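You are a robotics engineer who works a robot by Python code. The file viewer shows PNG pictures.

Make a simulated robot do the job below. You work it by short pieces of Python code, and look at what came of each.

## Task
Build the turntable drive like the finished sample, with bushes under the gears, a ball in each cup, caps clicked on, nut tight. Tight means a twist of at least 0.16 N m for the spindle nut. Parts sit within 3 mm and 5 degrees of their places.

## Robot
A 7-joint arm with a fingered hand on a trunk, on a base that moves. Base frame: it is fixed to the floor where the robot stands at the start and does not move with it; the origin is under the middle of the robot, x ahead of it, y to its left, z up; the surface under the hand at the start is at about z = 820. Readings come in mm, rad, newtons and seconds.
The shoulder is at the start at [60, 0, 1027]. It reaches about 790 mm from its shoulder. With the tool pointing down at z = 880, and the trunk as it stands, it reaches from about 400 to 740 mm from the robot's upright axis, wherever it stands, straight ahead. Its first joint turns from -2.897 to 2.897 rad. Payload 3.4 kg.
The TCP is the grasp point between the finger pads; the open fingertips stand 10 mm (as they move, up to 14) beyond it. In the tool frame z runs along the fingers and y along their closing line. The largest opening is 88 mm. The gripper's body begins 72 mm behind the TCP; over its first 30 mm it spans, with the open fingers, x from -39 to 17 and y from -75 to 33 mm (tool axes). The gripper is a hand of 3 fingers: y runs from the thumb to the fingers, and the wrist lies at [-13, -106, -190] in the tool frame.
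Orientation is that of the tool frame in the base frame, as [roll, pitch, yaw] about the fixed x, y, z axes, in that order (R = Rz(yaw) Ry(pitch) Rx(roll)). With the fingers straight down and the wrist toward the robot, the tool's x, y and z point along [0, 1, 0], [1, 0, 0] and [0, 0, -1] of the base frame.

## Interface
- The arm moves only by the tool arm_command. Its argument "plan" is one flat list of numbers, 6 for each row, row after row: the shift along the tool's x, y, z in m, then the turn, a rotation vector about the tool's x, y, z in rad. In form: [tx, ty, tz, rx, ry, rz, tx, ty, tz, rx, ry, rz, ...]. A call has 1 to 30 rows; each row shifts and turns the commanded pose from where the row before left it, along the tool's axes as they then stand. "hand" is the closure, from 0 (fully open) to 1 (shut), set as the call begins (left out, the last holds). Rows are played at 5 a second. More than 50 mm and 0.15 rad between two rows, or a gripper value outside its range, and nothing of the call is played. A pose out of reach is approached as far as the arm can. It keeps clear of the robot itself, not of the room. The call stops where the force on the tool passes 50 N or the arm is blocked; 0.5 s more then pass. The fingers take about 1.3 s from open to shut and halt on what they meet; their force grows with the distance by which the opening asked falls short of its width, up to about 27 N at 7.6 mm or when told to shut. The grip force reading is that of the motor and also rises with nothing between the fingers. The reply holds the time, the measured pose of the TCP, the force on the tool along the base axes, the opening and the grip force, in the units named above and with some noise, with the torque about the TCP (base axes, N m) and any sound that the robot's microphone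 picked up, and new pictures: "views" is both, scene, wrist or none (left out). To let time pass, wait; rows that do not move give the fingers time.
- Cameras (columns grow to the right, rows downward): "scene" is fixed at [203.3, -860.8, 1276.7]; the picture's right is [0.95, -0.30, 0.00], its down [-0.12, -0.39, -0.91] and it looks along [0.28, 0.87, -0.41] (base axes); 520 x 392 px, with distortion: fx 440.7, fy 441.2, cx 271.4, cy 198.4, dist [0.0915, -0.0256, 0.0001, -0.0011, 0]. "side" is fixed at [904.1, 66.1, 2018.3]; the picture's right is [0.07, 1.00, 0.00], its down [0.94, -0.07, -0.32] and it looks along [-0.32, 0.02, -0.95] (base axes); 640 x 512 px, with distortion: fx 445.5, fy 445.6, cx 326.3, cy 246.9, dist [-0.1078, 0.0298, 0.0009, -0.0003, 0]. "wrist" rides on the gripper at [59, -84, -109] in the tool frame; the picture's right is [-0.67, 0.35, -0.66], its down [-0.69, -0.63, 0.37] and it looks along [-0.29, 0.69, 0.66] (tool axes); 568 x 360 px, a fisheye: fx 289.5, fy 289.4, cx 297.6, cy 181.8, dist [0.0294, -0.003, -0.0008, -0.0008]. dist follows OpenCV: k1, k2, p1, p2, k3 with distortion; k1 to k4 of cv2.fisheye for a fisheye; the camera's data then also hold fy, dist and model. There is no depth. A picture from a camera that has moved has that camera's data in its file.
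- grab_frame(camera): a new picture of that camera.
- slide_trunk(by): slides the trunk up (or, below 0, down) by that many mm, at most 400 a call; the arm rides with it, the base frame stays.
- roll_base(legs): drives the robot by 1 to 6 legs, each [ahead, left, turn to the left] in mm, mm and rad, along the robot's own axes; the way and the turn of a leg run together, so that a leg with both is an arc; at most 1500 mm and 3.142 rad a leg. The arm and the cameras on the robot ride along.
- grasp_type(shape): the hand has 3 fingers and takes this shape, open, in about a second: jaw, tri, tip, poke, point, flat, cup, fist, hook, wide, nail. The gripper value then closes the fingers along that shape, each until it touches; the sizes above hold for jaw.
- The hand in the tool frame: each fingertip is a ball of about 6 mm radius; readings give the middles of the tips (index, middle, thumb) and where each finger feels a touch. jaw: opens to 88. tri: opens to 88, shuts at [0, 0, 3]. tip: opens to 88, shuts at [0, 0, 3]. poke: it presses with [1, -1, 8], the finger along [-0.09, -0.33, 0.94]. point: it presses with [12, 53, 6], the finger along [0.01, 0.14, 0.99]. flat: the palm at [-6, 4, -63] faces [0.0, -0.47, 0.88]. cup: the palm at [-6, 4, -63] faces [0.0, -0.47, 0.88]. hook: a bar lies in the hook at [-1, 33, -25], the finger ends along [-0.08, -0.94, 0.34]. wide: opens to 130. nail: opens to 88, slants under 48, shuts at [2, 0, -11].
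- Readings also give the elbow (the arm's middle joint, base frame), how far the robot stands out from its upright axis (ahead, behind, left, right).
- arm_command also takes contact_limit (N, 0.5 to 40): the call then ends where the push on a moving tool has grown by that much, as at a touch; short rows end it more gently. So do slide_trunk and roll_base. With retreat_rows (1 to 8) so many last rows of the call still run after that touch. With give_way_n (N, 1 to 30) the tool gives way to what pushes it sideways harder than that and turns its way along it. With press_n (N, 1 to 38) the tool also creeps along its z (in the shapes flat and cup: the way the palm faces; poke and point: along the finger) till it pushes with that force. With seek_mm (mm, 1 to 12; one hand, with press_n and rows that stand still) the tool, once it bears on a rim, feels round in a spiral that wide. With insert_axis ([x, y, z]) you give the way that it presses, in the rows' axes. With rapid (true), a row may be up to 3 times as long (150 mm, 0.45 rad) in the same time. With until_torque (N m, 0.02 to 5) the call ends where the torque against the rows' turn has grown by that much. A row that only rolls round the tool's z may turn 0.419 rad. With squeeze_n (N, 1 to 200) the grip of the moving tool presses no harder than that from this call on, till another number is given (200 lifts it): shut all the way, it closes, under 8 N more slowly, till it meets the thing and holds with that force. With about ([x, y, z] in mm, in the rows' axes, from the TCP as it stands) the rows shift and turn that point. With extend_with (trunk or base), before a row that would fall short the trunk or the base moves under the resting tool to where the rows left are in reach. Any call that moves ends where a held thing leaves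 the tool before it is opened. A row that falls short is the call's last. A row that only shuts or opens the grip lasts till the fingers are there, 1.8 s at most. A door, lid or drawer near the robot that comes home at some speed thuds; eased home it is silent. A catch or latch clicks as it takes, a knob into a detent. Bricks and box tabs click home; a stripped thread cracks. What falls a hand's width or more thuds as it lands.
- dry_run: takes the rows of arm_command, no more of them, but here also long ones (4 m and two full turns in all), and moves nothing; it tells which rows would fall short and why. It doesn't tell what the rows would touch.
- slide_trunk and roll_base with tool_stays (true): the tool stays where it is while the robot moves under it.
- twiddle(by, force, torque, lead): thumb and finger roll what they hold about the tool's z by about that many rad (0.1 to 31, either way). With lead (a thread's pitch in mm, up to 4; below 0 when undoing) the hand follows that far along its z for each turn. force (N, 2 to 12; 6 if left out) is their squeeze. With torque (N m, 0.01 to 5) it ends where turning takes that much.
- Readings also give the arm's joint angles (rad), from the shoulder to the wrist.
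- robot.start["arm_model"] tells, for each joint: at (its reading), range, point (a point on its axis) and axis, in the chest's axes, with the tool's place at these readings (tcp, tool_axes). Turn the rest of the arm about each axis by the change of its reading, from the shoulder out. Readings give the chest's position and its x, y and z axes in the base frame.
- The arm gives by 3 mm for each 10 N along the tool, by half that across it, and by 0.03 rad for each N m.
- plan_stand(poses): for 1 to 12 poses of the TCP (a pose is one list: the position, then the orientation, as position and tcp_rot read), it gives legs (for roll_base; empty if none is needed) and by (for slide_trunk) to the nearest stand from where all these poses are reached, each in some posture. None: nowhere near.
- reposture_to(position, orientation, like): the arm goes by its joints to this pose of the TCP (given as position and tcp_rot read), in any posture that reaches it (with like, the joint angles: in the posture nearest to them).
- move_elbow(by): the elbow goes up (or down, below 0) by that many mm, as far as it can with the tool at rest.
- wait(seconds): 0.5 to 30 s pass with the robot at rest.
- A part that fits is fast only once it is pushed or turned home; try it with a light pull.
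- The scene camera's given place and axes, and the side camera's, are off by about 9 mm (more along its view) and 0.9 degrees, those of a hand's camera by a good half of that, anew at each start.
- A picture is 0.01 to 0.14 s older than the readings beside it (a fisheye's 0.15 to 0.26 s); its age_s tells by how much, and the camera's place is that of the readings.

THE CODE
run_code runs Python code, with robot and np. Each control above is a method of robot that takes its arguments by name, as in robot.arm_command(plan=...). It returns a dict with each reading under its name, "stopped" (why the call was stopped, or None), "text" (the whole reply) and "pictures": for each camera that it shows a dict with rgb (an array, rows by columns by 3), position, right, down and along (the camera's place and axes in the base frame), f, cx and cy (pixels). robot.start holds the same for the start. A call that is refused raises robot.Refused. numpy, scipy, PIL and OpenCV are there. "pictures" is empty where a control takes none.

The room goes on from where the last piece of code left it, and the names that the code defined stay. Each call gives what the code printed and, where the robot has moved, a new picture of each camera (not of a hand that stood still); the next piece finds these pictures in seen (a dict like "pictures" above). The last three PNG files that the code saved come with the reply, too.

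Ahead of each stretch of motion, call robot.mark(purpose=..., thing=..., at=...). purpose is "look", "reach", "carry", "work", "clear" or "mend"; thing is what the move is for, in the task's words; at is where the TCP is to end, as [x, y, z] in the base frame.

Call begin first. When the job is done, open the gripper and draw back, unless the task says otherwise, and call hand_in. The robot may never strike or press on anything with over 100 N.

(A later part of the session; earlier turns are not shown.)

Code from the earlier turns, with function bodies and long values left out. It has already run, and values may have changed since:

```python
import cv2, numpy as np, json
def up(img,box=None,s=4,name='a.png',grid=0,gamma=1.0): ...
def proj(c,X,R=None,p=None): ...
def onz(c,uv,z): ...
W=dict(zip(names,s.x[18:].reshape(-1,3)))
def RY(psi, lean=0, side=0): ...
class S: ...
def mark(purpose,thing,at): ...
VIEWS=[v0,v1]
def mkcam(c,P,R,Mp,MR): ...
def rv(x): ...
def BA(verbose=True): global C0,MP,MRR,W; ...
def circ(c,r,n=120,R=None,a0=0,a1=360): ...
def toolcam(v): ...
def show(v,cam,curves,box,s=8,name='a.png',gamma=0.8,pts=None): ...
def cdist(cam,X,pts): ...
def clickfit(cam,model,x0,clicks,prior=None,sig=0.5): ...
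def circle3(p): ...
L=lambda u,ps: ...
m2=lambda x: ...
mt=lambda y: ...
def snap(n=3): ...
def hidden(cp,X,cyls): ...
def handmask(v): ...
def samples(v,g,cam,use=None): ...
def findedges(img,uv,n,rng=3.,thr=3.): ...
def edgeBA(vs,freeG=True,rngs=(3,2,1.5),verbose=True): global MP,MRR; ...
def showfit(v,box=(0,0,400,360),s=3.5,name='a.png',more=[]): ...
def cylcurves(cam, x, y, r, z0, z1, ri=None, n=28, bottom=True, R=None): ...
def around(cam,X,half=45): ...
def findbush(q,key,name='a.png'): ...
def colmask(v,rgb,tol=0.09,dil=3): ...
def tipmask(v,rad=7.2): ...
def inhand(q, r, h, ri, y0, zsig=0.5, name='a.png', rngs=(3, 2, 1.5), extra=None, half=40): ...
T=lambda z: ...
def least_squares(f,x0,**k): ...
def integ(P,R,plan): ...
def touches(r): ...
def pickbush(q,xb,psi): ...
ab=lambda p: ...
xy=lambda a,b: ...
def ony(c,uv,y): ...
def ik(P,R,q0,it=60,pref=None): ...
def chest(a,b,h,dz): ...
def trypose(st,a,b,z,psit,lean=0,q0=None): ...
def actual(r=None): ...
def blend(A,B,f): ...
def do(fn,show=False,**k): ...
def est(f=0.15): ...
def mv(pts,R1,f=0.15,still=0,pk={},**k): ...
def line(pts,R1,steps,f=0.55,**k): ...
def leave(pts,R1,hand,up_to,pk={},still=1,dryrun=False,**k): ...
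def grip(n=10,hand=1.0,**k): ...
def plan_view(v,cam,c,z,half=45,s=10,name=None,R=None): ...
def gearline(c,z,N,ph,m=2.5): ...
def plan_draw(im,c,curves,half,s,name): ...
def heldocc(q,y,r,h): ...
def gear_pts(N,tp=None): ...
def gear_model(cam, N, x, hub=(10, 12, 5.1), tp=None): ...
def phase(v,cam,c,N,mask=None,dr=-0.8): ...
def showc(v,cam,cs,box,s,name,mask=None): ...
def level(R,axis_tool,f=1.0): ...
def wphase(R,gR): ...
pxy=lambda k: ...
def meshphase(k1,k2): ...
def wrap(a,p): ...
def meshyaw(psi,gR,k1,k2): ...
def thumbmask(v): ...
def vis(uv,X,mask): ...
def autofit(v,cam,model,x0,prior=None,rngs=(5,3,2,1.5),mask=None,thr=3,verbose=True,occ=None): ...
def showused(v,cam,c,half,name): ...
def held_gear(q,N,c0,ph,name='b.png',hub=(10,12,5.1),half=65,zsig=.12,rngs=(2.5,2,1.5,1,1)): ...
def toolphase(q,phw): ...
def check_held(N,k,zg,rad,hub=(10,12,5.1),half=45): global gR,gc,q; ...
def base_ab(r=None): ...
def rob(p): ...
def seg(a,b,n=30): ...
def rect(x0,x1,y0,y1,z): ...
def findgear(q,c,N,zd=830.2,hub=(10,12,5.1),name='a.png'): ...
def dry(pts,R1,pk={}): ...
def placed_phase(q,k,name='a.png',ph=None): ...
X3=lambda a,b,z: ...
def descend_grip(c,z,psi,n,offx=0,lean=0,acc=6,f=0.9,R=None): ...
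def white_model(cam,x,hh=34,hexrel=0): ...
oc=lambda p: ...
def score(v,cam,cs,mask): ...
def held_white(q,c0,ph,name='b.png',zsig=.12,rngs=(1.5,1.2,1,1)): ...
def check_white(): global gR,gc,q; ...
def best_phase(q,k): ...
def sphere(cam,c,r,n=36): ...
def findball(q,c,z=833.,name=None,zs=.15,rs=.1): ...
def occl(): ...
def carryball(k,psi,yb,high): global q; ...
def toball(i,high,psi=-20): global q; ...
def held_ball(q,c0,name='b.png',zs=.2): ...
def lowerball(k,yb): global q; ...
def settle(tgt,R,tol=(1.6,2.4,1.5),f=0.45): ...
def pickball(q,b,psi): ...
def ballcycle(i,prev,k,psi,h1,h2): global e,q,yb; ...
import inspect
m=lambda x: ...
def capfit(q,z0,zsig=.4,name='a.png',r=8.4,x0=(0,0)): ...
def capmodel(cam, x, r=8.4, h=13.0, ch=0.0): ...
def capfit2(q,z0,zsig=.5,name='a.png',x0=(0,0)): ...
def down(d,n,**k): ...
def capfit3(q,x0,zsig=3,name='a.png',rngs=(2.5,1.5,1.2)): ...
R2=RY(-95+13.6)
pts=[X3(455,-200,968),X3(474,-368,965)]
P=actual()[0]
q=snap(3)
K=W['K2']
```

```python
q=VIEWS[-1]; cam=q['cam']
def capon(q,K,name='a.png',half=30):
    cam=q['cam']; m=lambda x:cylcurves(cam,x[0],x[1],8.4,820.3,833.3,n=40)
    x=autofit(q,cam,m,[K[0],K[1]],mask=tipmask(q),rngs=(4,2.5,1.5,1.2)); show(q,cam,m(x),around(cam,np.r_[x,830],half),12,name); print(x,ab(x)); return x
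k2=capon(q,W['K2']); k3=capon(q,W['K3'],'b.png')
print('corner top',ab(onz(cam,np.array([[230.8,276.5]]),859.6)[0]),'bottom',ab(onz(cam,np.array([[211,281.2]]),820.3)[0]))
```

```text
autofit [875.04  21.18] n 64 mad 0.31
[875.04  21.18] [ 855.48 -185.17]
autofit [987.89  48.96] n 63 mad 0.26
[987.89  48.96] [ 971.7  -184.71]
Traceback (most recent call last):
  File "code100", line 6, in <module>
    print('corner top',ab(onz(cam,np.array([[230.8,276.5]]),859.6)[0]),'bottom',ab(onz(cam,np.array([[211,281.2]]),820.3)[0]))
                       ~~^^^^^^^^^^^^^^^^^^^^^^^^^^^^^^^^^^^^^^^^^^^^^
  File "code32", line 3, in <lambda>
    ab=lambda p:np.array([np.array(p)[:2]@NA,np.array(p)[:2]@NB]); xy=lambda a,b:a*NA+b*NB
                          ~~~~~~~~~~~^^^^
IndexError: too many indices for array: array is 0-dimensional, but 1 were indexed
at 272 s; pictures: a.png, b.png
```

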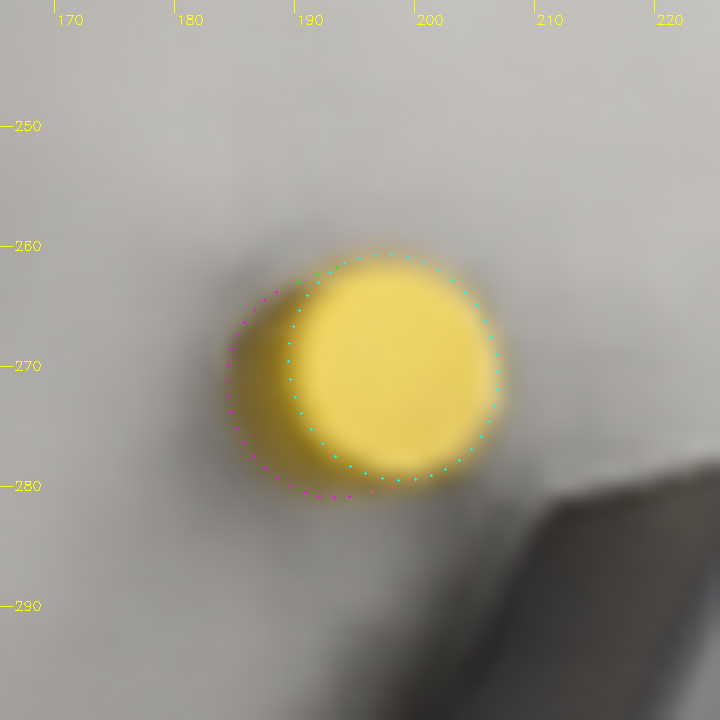

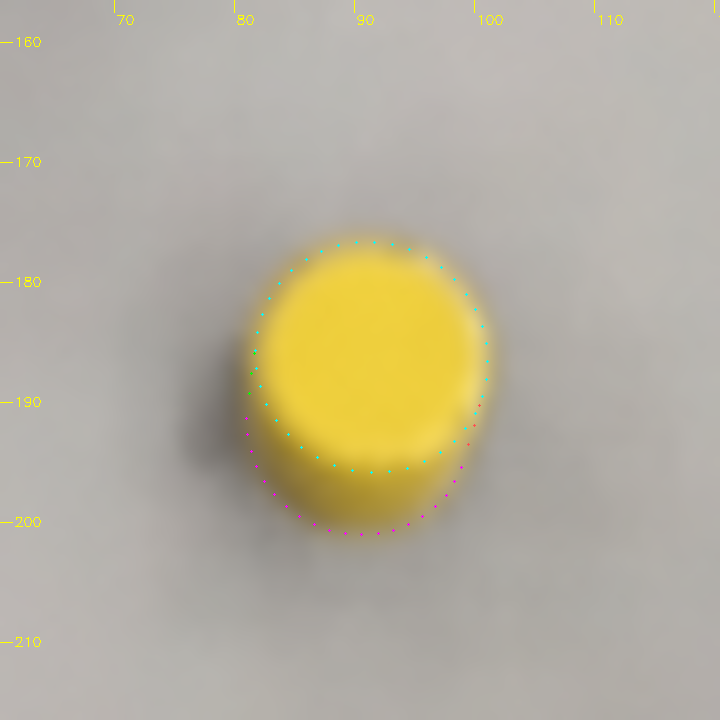

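```python
R=R2; tgt=np.r_[k2,832.3]
mv([tgt+[0,0,60],tgt],R,f=0.6,pk=dict(acc=10))
q=snap(2); P,Rq=q['T']; print('off in tool',Rq.T@(tgt-P),P); k2b=capon(q,k2); print(Rq.T@(np.r_[k2b,831.6]-P))
```

```text
t 273.5 P [875.9  21.3 832.7] yaw -81.2 z [0.0, -0.003, -1.0] F [-0.2, 0.8, -0.1] T [-0.01, 0.03, -0.01] gap 37.3 grip 0.0 stop: None
    joints allow a turn about the tool's z of: [0.524, -2.094]
    act-cmd [ 0.59 -0.31  0.79]
    n 7 aim [875.04  21.18 832.3 ] act-aim [ 0.72 -0.14  0.73] q [0.314, 1.143, -0.504, 1.171, -0.239, 0.623, 1.361]
view 76 meas [875.9  21.3 832.7] fk [876.72  20.78 833.56] cam [875.1   20.63 833.45]
off in tool [-0.81 -0.41  0.94] [875.9   20.9  833.24]
autofit [874.87  21.31] n 55 mad 0.16
[874.87  21.31] [ 855.35 -185.01]
[-0.96 -0.56  1.64]
at 274 s; pictures: scene, wrist, side, a.png
```

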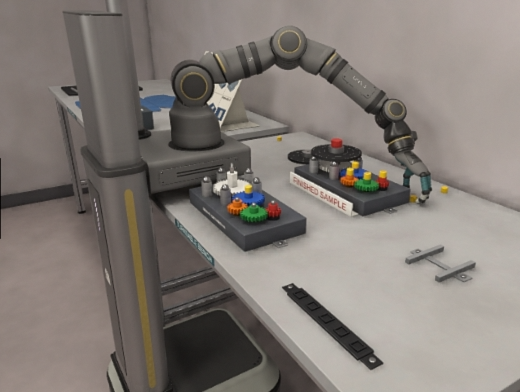

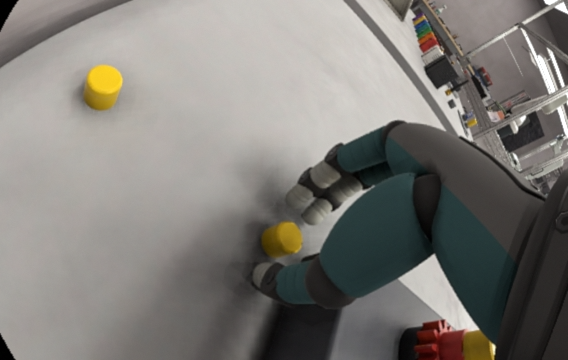

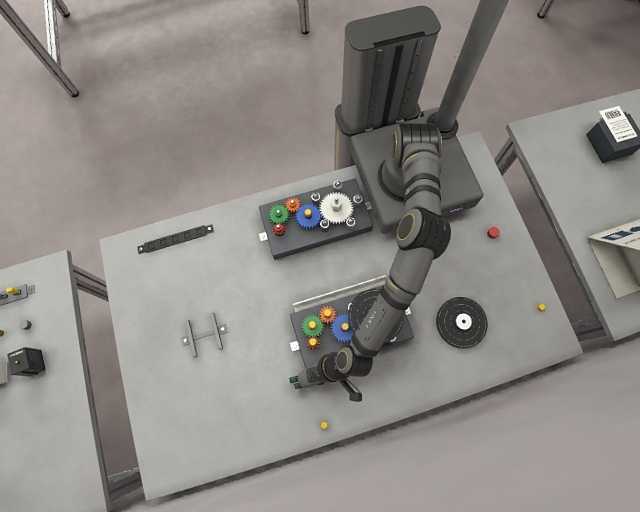

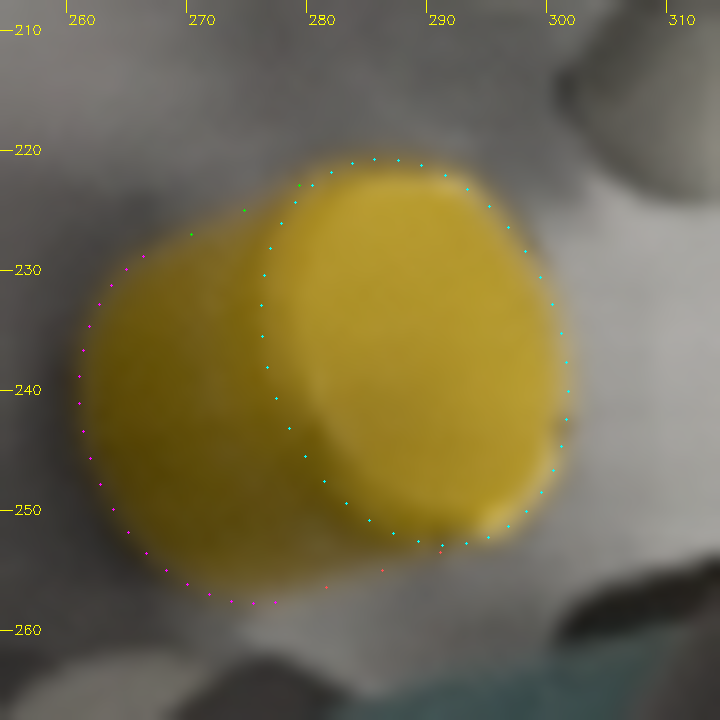

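```python
r=do('arm_command',plan=[-0.0006,-0.0003,0.0013,0,0,0]+[0.]*6*5,hand=1.0,squeeze_n=10)
if r['grip_force']<6: r=grip(10)
tt=touches(r); print(r['fingertips'],tt, circle3(tt) if len(tt)==3 else None)
q=snap(3); P,Rq=q['T']; print(P)
x,ax=capfit3(q,[0,-.5,P[2]-833.3,0,0],zsig=.4,rngs=(3,2,1.5))
st=chest(374.5,211,13.8,70)
for k in ('po','pg','pr'):
    a,b=ab(pxy(k))
    for ps in (-15,-30,-45,-60,-75):
        qq,e,el,d=trypose(st,a,b,905,ps); print(k,ps,'err %.1f'%e,'d %.0f'%d,qq)
```

```text
t 275.3 P [873.9  21.1 832.4] yaw -81.2 z [0.0, -0.001, -1.0] F [0.0, 0.1, 1.3] T [-0.02, -0.03, 0.01] gap 8.8 grip 7.5 stop: None
    mean force: [-0.12, -0.08, 0.15] | touch: [[3.9, 5.1, 2.1], [-5.6, 4.9, 3.1], [-0.3, -9.8, 2.0]] | joints allow a turn about the tool's z of: [0.524, -2.094]
    act-cmd [-0.98 -0.63  0.39]
[[5.2, 8.6, 3.8], [-8.6, 7.2, 2.7], [0.2, -13.3, 1.9]] [[3.9, 5.1, 2.1], [-5.6, 4.9, 3.1], [-0.3, -9.8, 2.0]] (array([-0.71, -1.64]), np.float64(8.167866469487194))
view 77 meas [873.9  21.1 832.4] fk [874.47  20.66 830.69] cam [872.76  20.72 831.44]
[873.71  20.83 831.51]
autofit [-0.08 -1.98 -1.88  0.13 -0.05] n 39 mad 0.37
tilt deg [ 7.46 -2.95] top [-0.08 -1.98 -1.88] | base top [873.33  22.77 833.38] bottom [872.41  24.32 820.51] axis [-0.07  0.12 -0.99]
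po -15 err 0.0 d 327 [ 2.05  0.35  0.01  2.19  0.81  0.94 -2.38]
po -30 err 0.0 d 300 [ 2.07  0.27  0.01  2.3   0.97  0.81 -2.31]
po -45 err 0.0 d 272 [ 2.06  0.2   0.01  2.41  1.17  0.67 -2.26]
po -60 err 0.0 d 245 [ 2.03  0.13  0.01  2.52  1.41  0.52 -2.24]
po -75 err 36.8 d 223 [ 1.95  0.06  0.01  2.55  1.75  0.37 -2.28]
pg -15 err 0.0 d 361 [ 1.96  0.44  0.02  2.04  0.83  0.94 -2.27]
pg -30 err 0.0 d 334 [ 1.97  0.37  0.02  2.16  0.98  0.79 -2.2 ]
pg -45 err 0.0 d 306 [ 1.95  0.29  0.02  2.27  1.17  0.63 -2.15]
pg -60 err 0.0 d 281 [ 1.91  0.22  0.02  2.38  1.42  0.47 -2.13]
pg -75 err 64.3 d 261 [ 2.84  0.41  1.19  2.47  0.4  -0.04 -1.03]
pr -15 err 0.0 d 359 [ 1.84  0.43  0.02  2.05  0.89  0.88 -2.22]
pr -30 err 0.0 d 331 [ 1.84  0.36  0.02  2.17  1.05  0.72 -2.15]
pr -45 err 0.0 d 305 [ 1.81  0.29  0.02  2.28  1.26  0.56 -2.11]
pr -60 err 0.0 d 282 [ 1.77  0.23  0.03  2.37  1.53  0.39 -2.11]
pr -75 err 0.0 d 265 [ 2.59  0.3   0.95  2.44 -0.08 -0.08 -0.34]
at 275 s; pictures: scene, wrist, side, a.png
```

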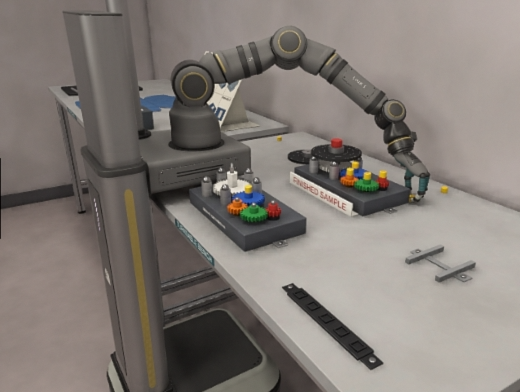

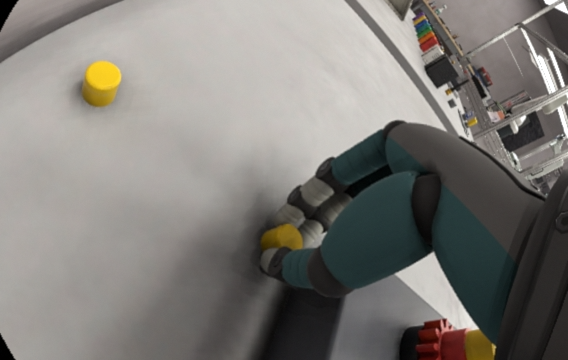

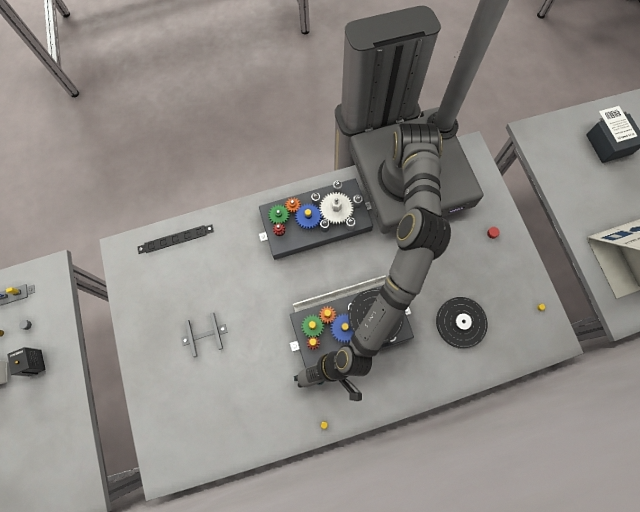

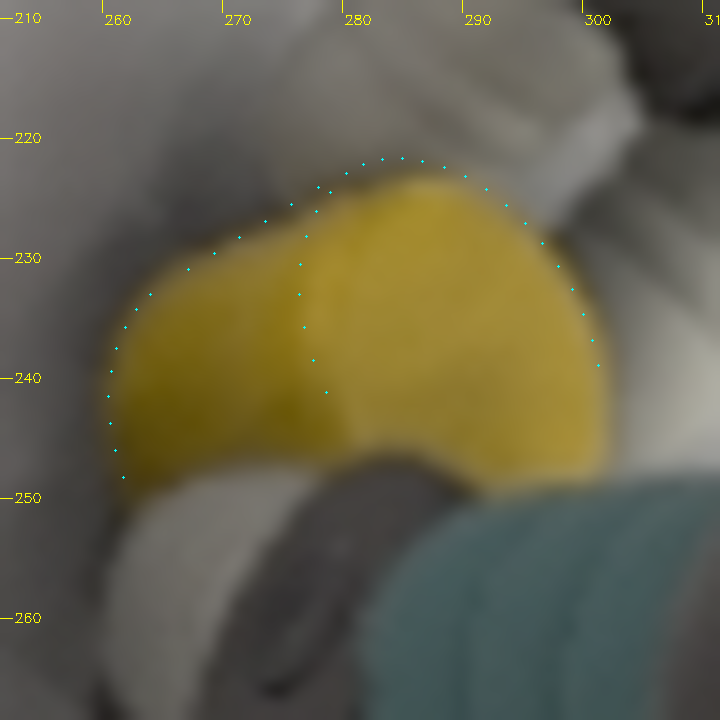

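```python
R=RY(-35+13.6); pin=pxy('po'); off=np.array([0,0.3,11.0]); P=actual()[0]
pts=[[P[0],P[1],945],X3(640,-170,965),T(940),T(905.5)]
rr=dry(pts,R,pk=dict(rot=(.12,.85)))
if 'every row' in rr['text']:
    mark('carry','second cap onto the orange gear pin',T(892))
    mv(pts,R,pk=dict(rot=(.12,.85)))
    q=snap(3); q['extra']=occl()+heldocc(q,[0,0,-2],8.4,13); edgeBA([q],freeG=False)
    x,ax=capfit3(q,[-.3,0.3,-2,0,0.05],zsig=.4,rngs=(3,2,1.5)); print(pin)
```

```text
17 every row is in reach
t 280.2 P [404.1   1.4 914.3] yaw -21.5 z [0.001, -0.001, -1.0] F [-0.2, -0.5, -0.1] T [0.02, 0.0, 0.0] gap 8.3 grip 9.8 stop: None
    touch: [[2.6, 5.1, 2.5], [-7.6, 4.3, 3.4], [0.4, -10.8, 1.9]] | joints allow a turn about the tool's z of: [0.524, -2.793]
    act-cmd [-2.64  1.72 -1.13]
    n 17 aim [405.9   -0.78 916.5 ] act-aim [-2.53  1.82 -1.21] q [2.524, 0.234, 0.482, 2.344, 0.89, 0.709, -2.168]
view 78 meas [404.1   1.4 914.3] fk [403.75   0.69 916.47] cam [402.76   0.71 913.77]
n 126 mad 0.18 D [-0.33 -0.04 -0.27 -0.   -0.    0.11] T [403.21   0.89 914.57]
autofit [-1.13  1.   -2.01  0.12  0.06] n 26 mad 0.57
tilt deg [6.97 3.17] top [-1.13  1.   -2.01] | base top [403.72  -0.52 916.59] bottom [402.51   0.72 903.7 ] axis [-0.09  0.1  -0.99]
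[406.18  -0.89]
at 280 s; pictures: scene, wrist, side, a.png
```

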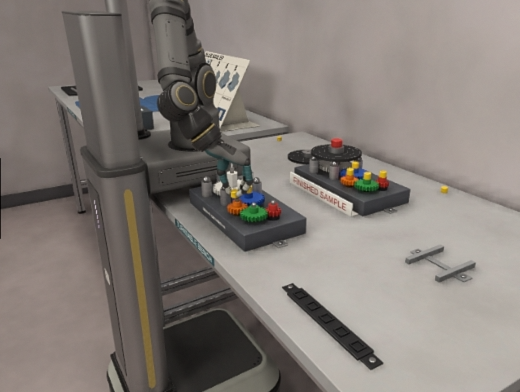

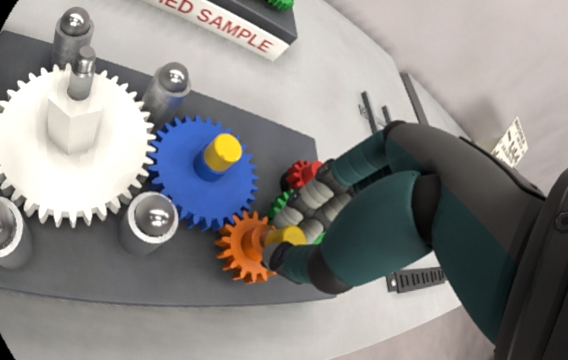

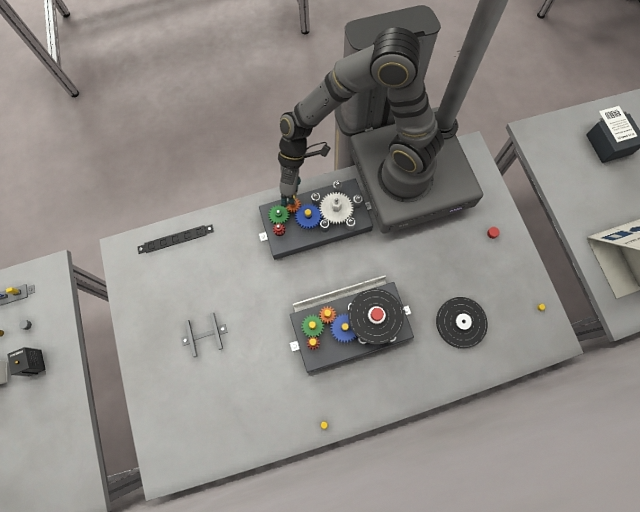

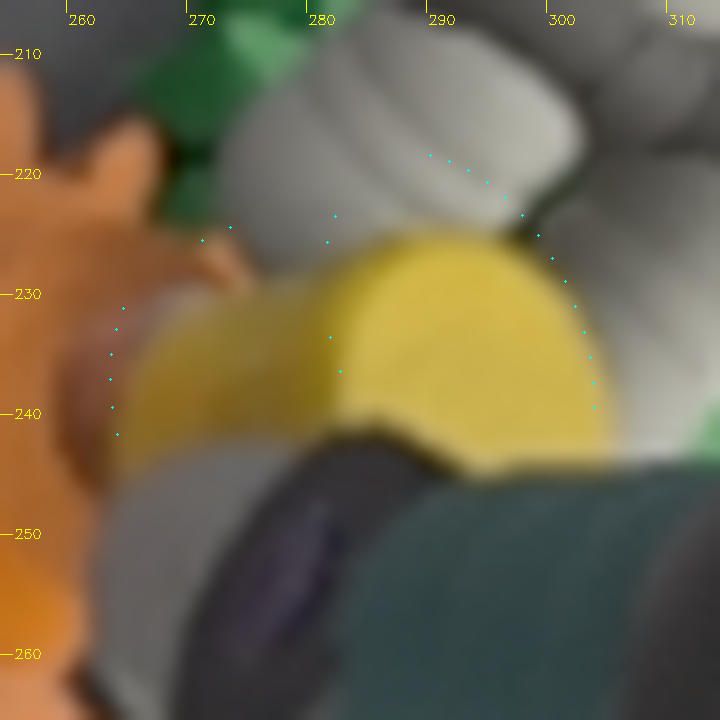

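```python
q=VIEWS[-1]; print(S.last['fingertips'],circle3(touches(S.last)))
x,ax=capfit3(q,[-3,-2.5,-2,0,0.03],zsig=.4,rngs=(3,2,1.5))
up(q['f32'],(225,195,335,275),9,'b.png',10,0.7)
```

```text
[[4.6, 6.9, 2.6], [-10.2, 7.6, 2.8], [0.6, -13.2, 1.5]] (array([-1.95, -2.37]), np.float64(8.746962907640185))
autofit [-3.64 -2.31 -2.12 -0.06  0.13] n 33 mad 0.19
tilt deg [-3.37  7.66] top [-3.64 -2.31 -2.12] | base top [399.73  -1.65 916.69] bottom [401.06  -0.32 903.83] axis [ 0.1   0.1  -0.99]
at 280 s; pictures: a.png, b.png
```

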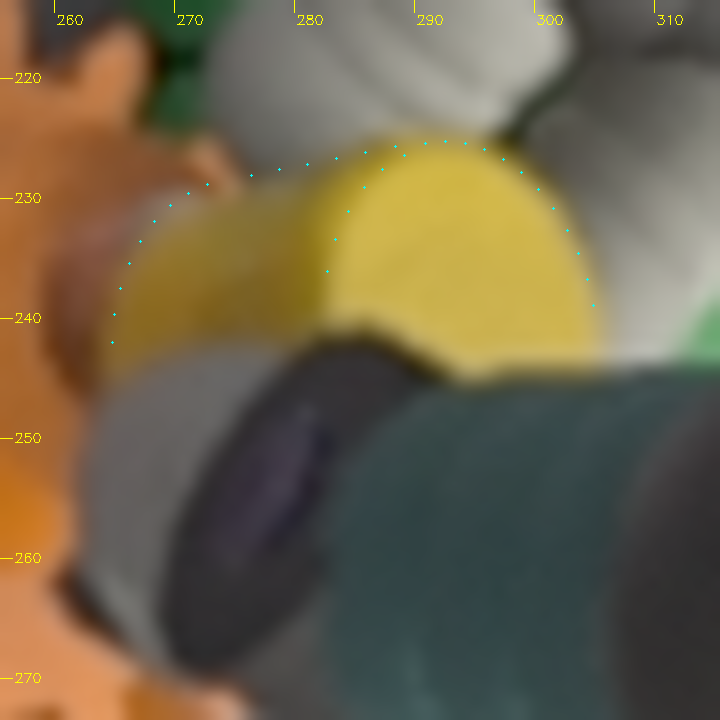

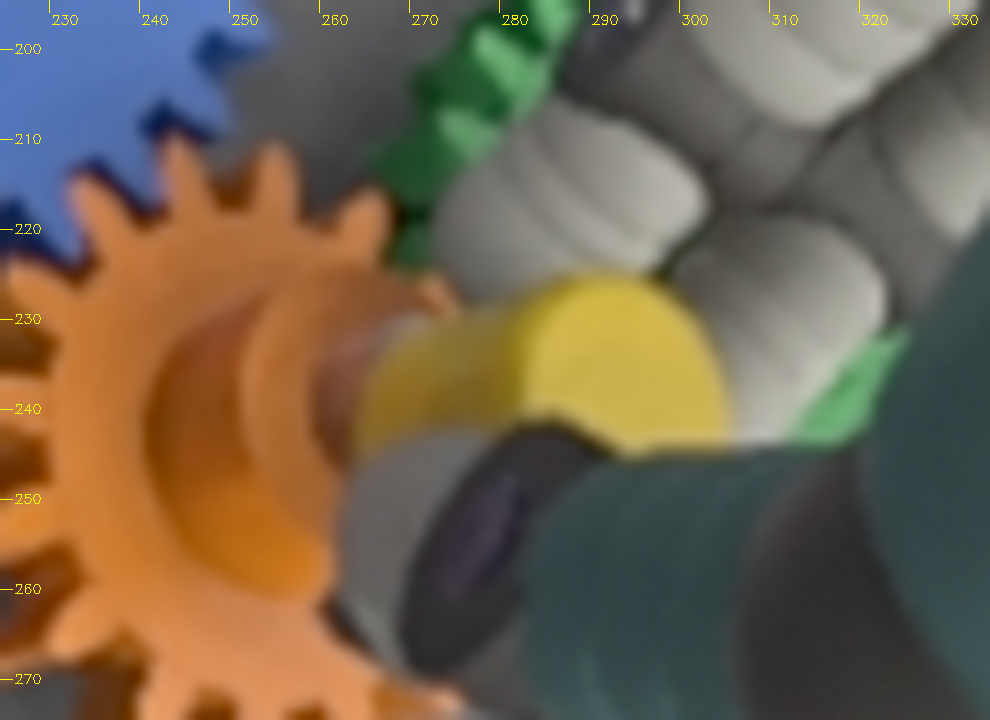

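```python
off=x[:3]+13*ax; off[0]-=0.2
R=level(RY(-21.4),-ax,0.7); print(R@ax,off)
r=line([T(902.3),T(896)],R,[3,3],f=0.6,contact_limit=5)
q=snap(2); q['extra']=occl()+heldocc(q,x,8.4,13); edgeBA([q],freeG=False)
x,ax=capfit3(q,x,zsig=.4,rngs=(3,2,1.5)); print(pin,r['fingertips'])
```

```text
[ 0.03  0.03 -1.  ] [-2.11 -1.55 10.74]
t 281.8 P [411.4   1.  908.7] yaw -21.7 z [-0.075, -0.07, -0.995] F [-0.6, 0.6, 2.9] T [0.02, 0.03, 0.06] gap 8.7 grip 10.1 stop: None
    touch: [[2.5, 3.7, 1.9], [-9.8, 5.1, 2.7], [-2.3, -9.9, 2.1]] | joints allow a turn about the tool's z of: [0.349, -3.142]
    act-cmd [0.12 0.78 1.55]
    aim [409.16   1.27 906.43] act-aim [ 1.57 -0.    2.56]
view 79 meas [411.4   1.  908.7] fk [411.15   1.54 909.48] cam [410.05   0.39 907.78]
n 115 mad 0.19 D [-0.15 -0.39 -0.09  0.01 -0.    0.09] T [410.72   0.59 908.56]
autofit [-3.49 -2.25 -2.2  -0.2  -0.  ] n 33 mad 0.23
tilt deg [-11.32  -0.03] top [-3.49 -2.25 -2.2 ] | base top [407.53  -1.67 911.17] bottom [408.95  -3.49 898.37] axis [ 0.11 -0.14 -0.98]
[406.18  -0.89] [[4.0, 6.1, 2.8], [-10.2, 7.6, 2.8], [-0.1, -13.4, 2.1]]
at 282 s; pictures: scene, wrist, side, a.png
```

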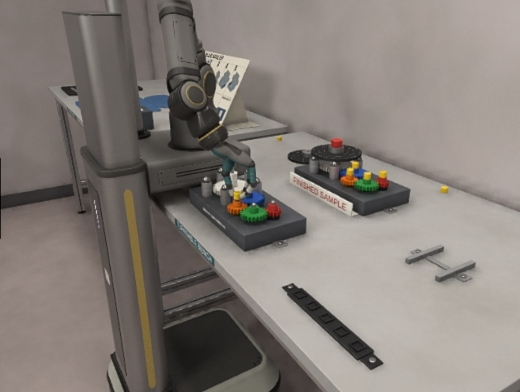

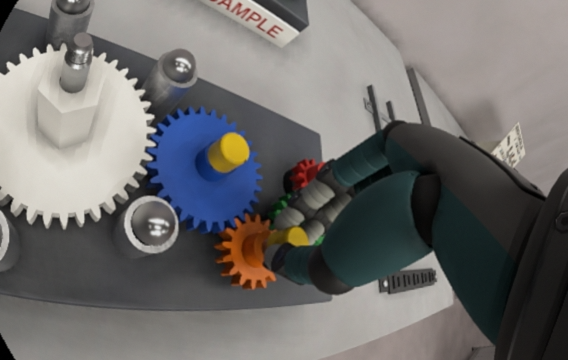

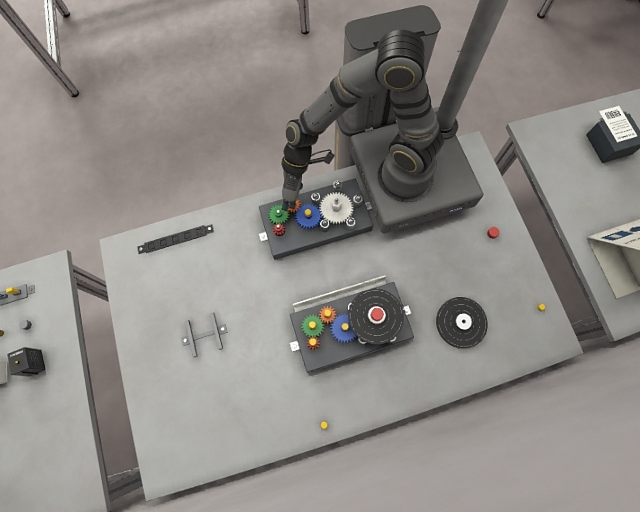

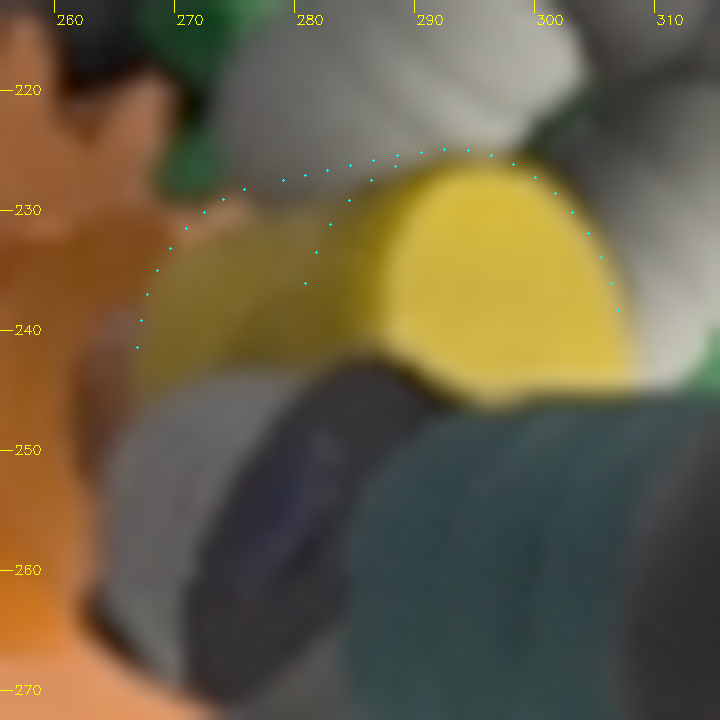

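```python
from scipy.spatial import ConvexHull
def sdpoly(poly,p):
    h=ConvexHull(poly); return (p@h.equations[:,:2].T+h.equations[:,2]).max(1)
def capseg(q,z0,zsig=.5,name='a.png',x0=None,r=8.4,h=13.,con=None):
    cam=mkcam(q,np.zeros(3),np.eye(3),MP,MRR); im=q['f32']; box=(250,205,325,262)
    sub=im[box[1]:box[3],box[0]:box[2]]; Rr,Gg,Bb=[sub[...,i] for i in range(3)]
    sat=(np.minimum(Rr,Gg*1.18)-Bb)/(Rr+12); hue=Gg/(Rr+1)
    yel=np.clip((sat-.2)/.22,0,1)*np.clip((hue-.66)/.08,0,1)*np.clip((1.02-hue)/.06,0,1)
    L=(Rr+Gg)/2; top=np.percentile(L[yel>.9],85); side=np.percentile(L[yel>.9],20); tp=yel*np.clip((L-side*1.12)/(top*.93-side*1.12),0,1)
    uv=proj(cam,q['tips'][2])[0]; mk=np.zeros((360,568),np.uint8); I=lambda p:tuple(int(round(k)) for k in p)
    cv2.circle(mk,I(uv),16,1,-1); cv2.line(mk,I(uv+[12,1]),I(uv+[60,8]),1,40)
    ok=(mk[box[1]:box[3],box[0]:box[2]]==0).ravel()
    yy,xx=np.mgrid[box[1]:box[3],box[0]:box[2]]; p=np.stack([xx.ravel(),yy.ravel()],1)[ok].astype(float)
    def polys(x):
        Rt=rv([x[3],x[4],0]); f=lambda rr,z:proj(cam,circ([0,0,z],rr,48,a1=352.5)@Rt.T+x[:3])
        return f(r-.45,0.1),np.r_[f(r,.5),f(r-.5,0),f(r,h)]
    def res(x,w):
        a,b=polys(x); s=lambda d:1/(1+np.exp(np.clip(d/w,-30,30)))
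        return np.r_[s(sdpoly(b,p))-yel.ravel()[ok],s(sdpoly(a,p))-tp.ravel()[ok],(x[2]-z0)/zsig*2,x[3],x[4],con(x) if con else []]
    x=np.array(x0 if x0 is not None else [-1,-1,z0,0,0.05],float)
    for w in (1.5,.6): x=least_squares(res,x,args=(w,),x_scale=[1,1,1,.05,.05],loss='soft_l1',f_scale=.3).x
    a,b=polys(x); b=b[ConvexHull(b).vertices]
    show(q,cam,[],box,12,name,0.7,pts=np.r_[a,b])
    ax=rv([x[3],x[4],0])[:,2]; P,Rq=q['T']; print('tilt deg',np.degrees(x[3:]),'top',x[:3],'| base top',P+Rq@x[:3],'bottom',P+Rq@(x[:3]+13*ax),'axis',Rq@ax)
    return x,ax
capseg(VIEWS[70],-1.4,name='c.png'); capseg(VIEWS[71],-1.6,name='c.png'); capseg(VIEWS[72],-1.6,name='c.png');capseg(VIEWS[77],-1.8,name='c.png')
capseg(VIEWS[78],-2,name='b.png')
x,ax=capseg(VIEWS[79],-2.4,name='a.png'); print(pin)
```

```text
Traceback (most recent call last):
  File "code106", line 26, in <module>
    capseg(VIEWS[70],-1.4,name='c.png'); capseg(VIEWS[71],-1.6,name='c.png'); capseg(VIEWS[72],-1.6,name='c.png');capseg(VIEWS[77],-1.8,name='c.png')
    ~~~~~~^^^^^^^^^^^^^^^^^^^^^^^^^^^^^
  File "code106", line 21, in capseg
    for w in (1.5,.6): x=least_squares(res,x,args=(w,),x_scale=[1,1,1,.05,.05],loss='soft_l1',f_scale=.3).x
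                         ~~~~~~~~~~~~~^^^^^^^^^^^^^^^^^^^^^^^^^^^^^^^^^^^^^^^^^^^^^^^^^^^^^^^^^^^^^^^^^^^
  File "code23", line 6, in least_squares
    s=so.least_squares(lambda d:f(x0+d),np.zeros(len(x0)),**k); s.x=s.x+x0; return s
TypeError: least_squares.<locals>.<lambda>() takes 1 positional argument but 2 were given
at 282 s; pictures: none, as the robot has not moved
```

```python
src=inspect.getsource(capseg).replace("least_squares(res,x,args=(w,),","least_squares(lambda x:res(x,w),x,")
exec(src)
capseg(VIEWS[70],-1.4,name='c.png'); capseg(VIEWS[71],-1.6,name='c.png'); capseg(VIEWS[72],-1.6,name='c.png');capseg(VIEWS[77],-1.8,name='c.png')
capseg(VIEWS[78],-2,name='b.png')
x,ax=capseg(VIEWS[79],-2.4,name='a.png'); print(pin)
```

```text
tilt deg [-2.71 -1.69] top [ 0.79 -1.08 -1.53] | base top [ 644.16 -160.83  833.47] bottom [ 644.64 -161.41  820.49] axis [ 0.04 -0.04 -1.  ]
tilt deg [ 1.49 -0.31] top [-0.29  1.58 -1.66] | base top [444.77  39.52 915.74] bottom [444.39  39.61 902.74] axis [-0.03  0.01 -1.  ]
tilt deg [-0.62 -2.15] top [-0.15  1.58 -1.67] | base top [443.73  40.18 909.12] bottom [443.39  38.91 896.18] axis [-0.03 -0.1  -0.99]
tilt deg [-5.28 -1.64] top [ 0.02 -3.26 -1.89] | base top [873.23  24.06 833.39] bottom [873.04  22.8  820.45] axis [-0.01 -0.1  -1.  ]
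tilt deg [-3.12  2.68] top [-3.62 -1.31 -1.99] | base top [400.67  -2.   916.56] bottom [401.55  -1.69 903.6 ] axis [ 0.07  0.02 -1.  ]
tilt deg [-0.92  6.66] top [-5.41 -0.68 -2.42] | base top [408.3   -4.01 911.49] bottom [408.08  -3.57 898.5 ] axis [-0.02  0.03 -1.  ]
[406.18  -0.89]
at 282 s; pictures: c.png, b.png, a.png
```

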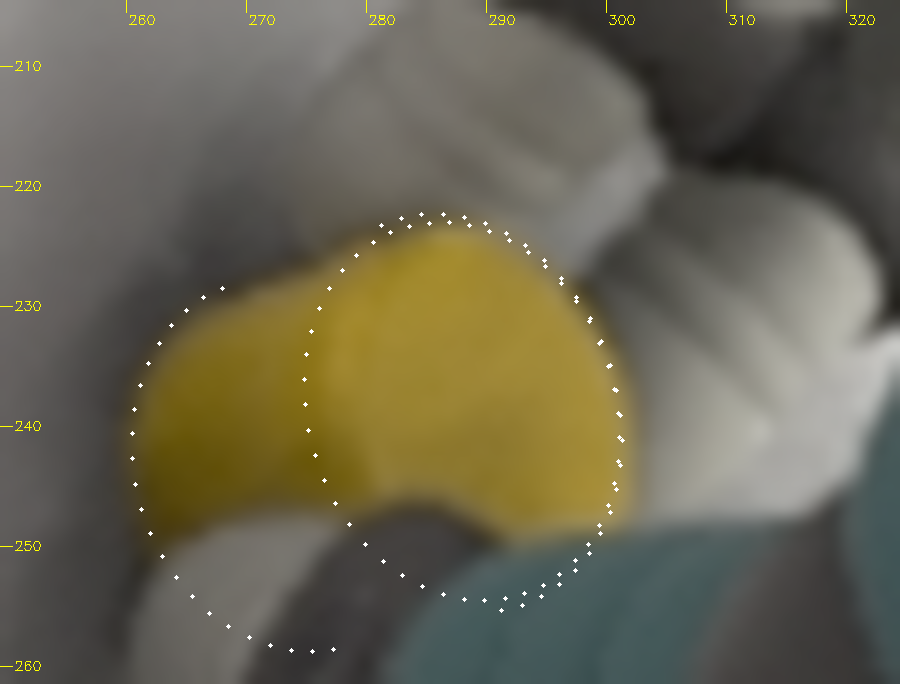

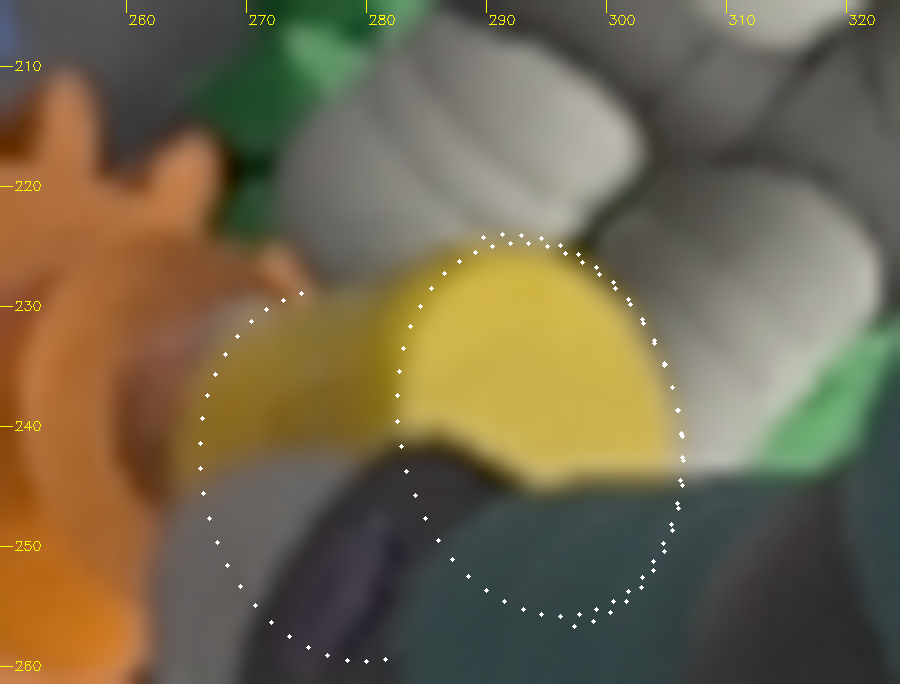

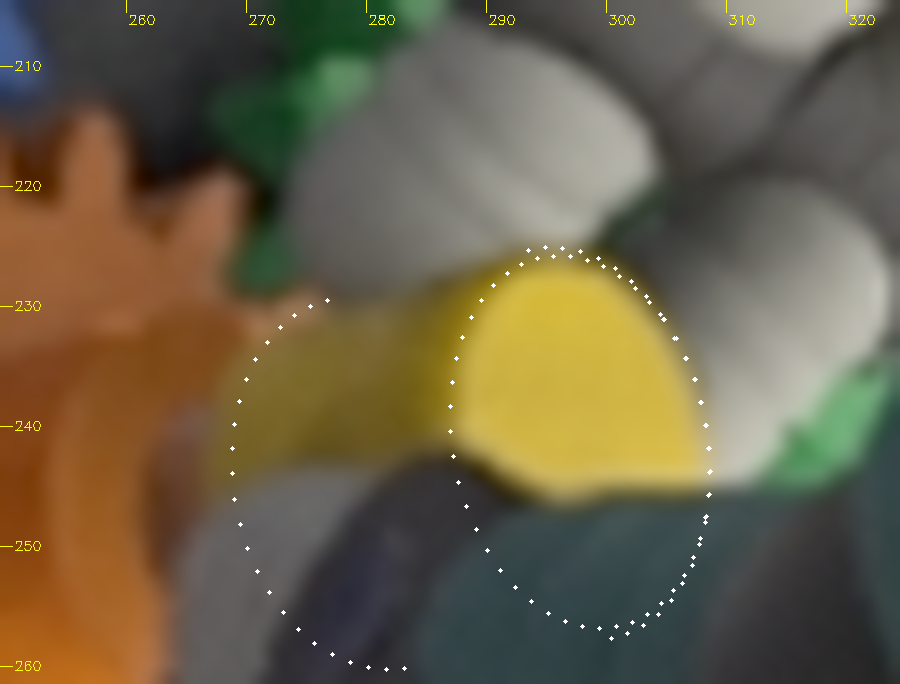

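```python
def rel(steps,**k):
    Rq=S.cmd[1]; pl=[]
    for d in steps: pl+=[float(t) for t in np.r_[Rq.T@np.array(d)/1000.,0,0,0]]
    return do('arm_command',plan=pl,**k)
r=rel([[-.6,.8,2.4],[-.8,1.0,.3],[0,0,-1.5],[0,0,-2],[0,0,-2]],contact_limit=5)
q=snap(2); q['extra']=occl()+heldocc(q,x,8.4,13); edgeBA([q],freeG=False)
x,ax=capseg(q,-2.6,name='a.png'); print(pin,r['fingertips'],circle3(touches(r)))
```

```text
t 283.2 P [410.    2.8 905.1] yaw -21.6 z [-0.075, -0.07, -0.995] F [0.6, -0.3, -0.9] T [-0.04, -0.02, 0.03] gap 8.4 grip 9.9 stop: None
    touch: [[3.2, 3.5, 1.6], [-8.1, 5.3, 3.0], [-1.9, -8.7, 2.5]] | joints allow a turn about the tool's z of: [0.349, -3.142]
    act-cmd [0.06 0.07 0.84]
view 80 meas [410.    2.8 905.1] fk [409.63   1.91 906.05] cam [408.62   2.22 902.64]
n 105 mad 0.19 D [ 0.45  0.42  0.33  0.   -0.02  0.1 ] T [409.87   2.73 904.93]
tilt deg [0.29 3.7 ] top [-5.34 -0.51 -2.6 ] | base top [407.66  -1.85 908.01] bottom [406.94  -1.94 895.03] axis [-0.05 -0.01 -1.  ]
[406.18  -0.89] [[5.6, 6.2, 3.0], [-10.2, 7.6, 2.8], [-0.1, -13.4, 2.1]] (array([-3.3 , -0.95]), np.float64(7.877760421551365))
at 283 s; pictures: scene, wrist, side, a.png
```

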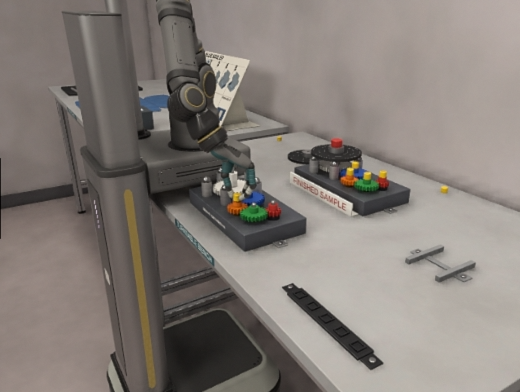

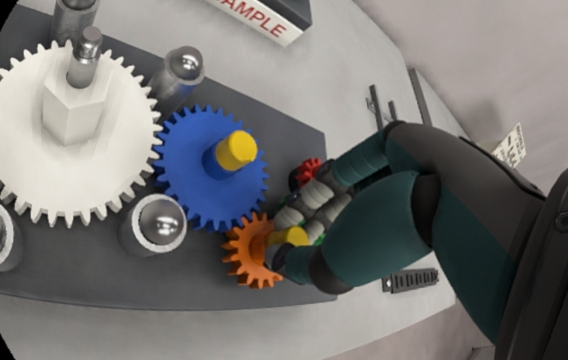

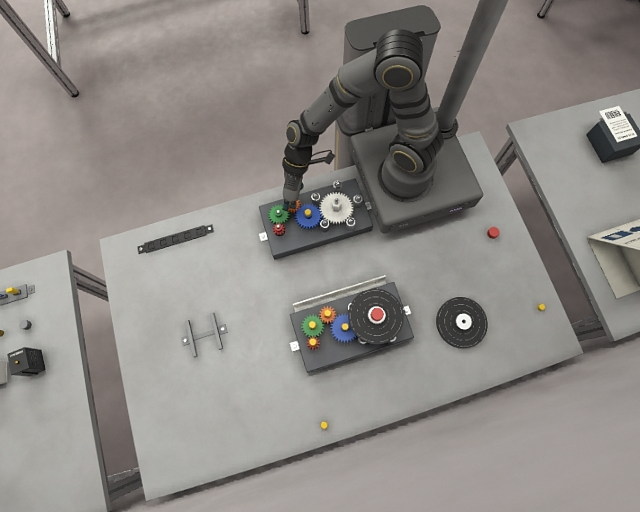

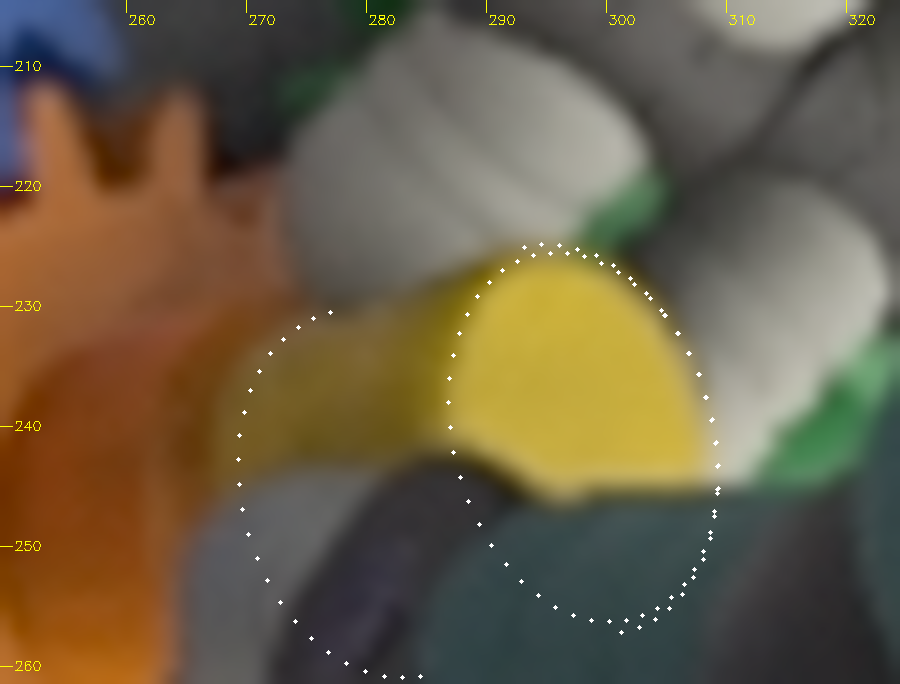

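```python
mark('work','press the second cap home',T(892))
r=down(10,5,contact_limit=18,squeeze_n=20,hand=1.0)
q=snap(2); q['extra']=occl()+heldocc(q,x,8.4,13); edgeBA([q],freeG=False)
up(q['f32'],(225,195,335,275),9,'b.png',10,0.7); print(r['fingertips'])
```

```text
t 284.9 P [411.1   4.7 901.1] yaw -21.3 z [-0.071, -0.07, -0.995] F [0.4, 1.7, 3.5] T [-0.01, 0.0, 0.02] gap 7.0 grip 19.8 stop: stopped in row 5: the force on the tool changed by as much as was asked; the commanded pose now lies on the row's line, as far along as the tool got
    touch: [[2.3, 1.5, 2.3], [-8.7, 5.4, 3.3], [0.4, -8.0, 1.1]] | joints allow a turn about the tool's z of: [0.349, -3.142] | stopped in row 5: the force on the tool changed by as much as was asked; the commanded pose now lies on the row's line, as far along as the tool got
    cmd reset; act-cmd [0.99 1.73 6.85]
view 81 meas [411.1   4.7 901.1] fk [410.42   3.36 902.33] cam [408.99   2.17 900.35]
n 103 mad 0.15 D [ 0.56  0.11 -0.91 -0.02  0.02  0.06] T [410.73   3.52 900.35]
[[3.5, 3.9, 2.8], [-10.2, 7.6, 2.8], [1.3, -12.0, 0.6]]
at 285 s; pictures: scene, wrist, side, b.png
```

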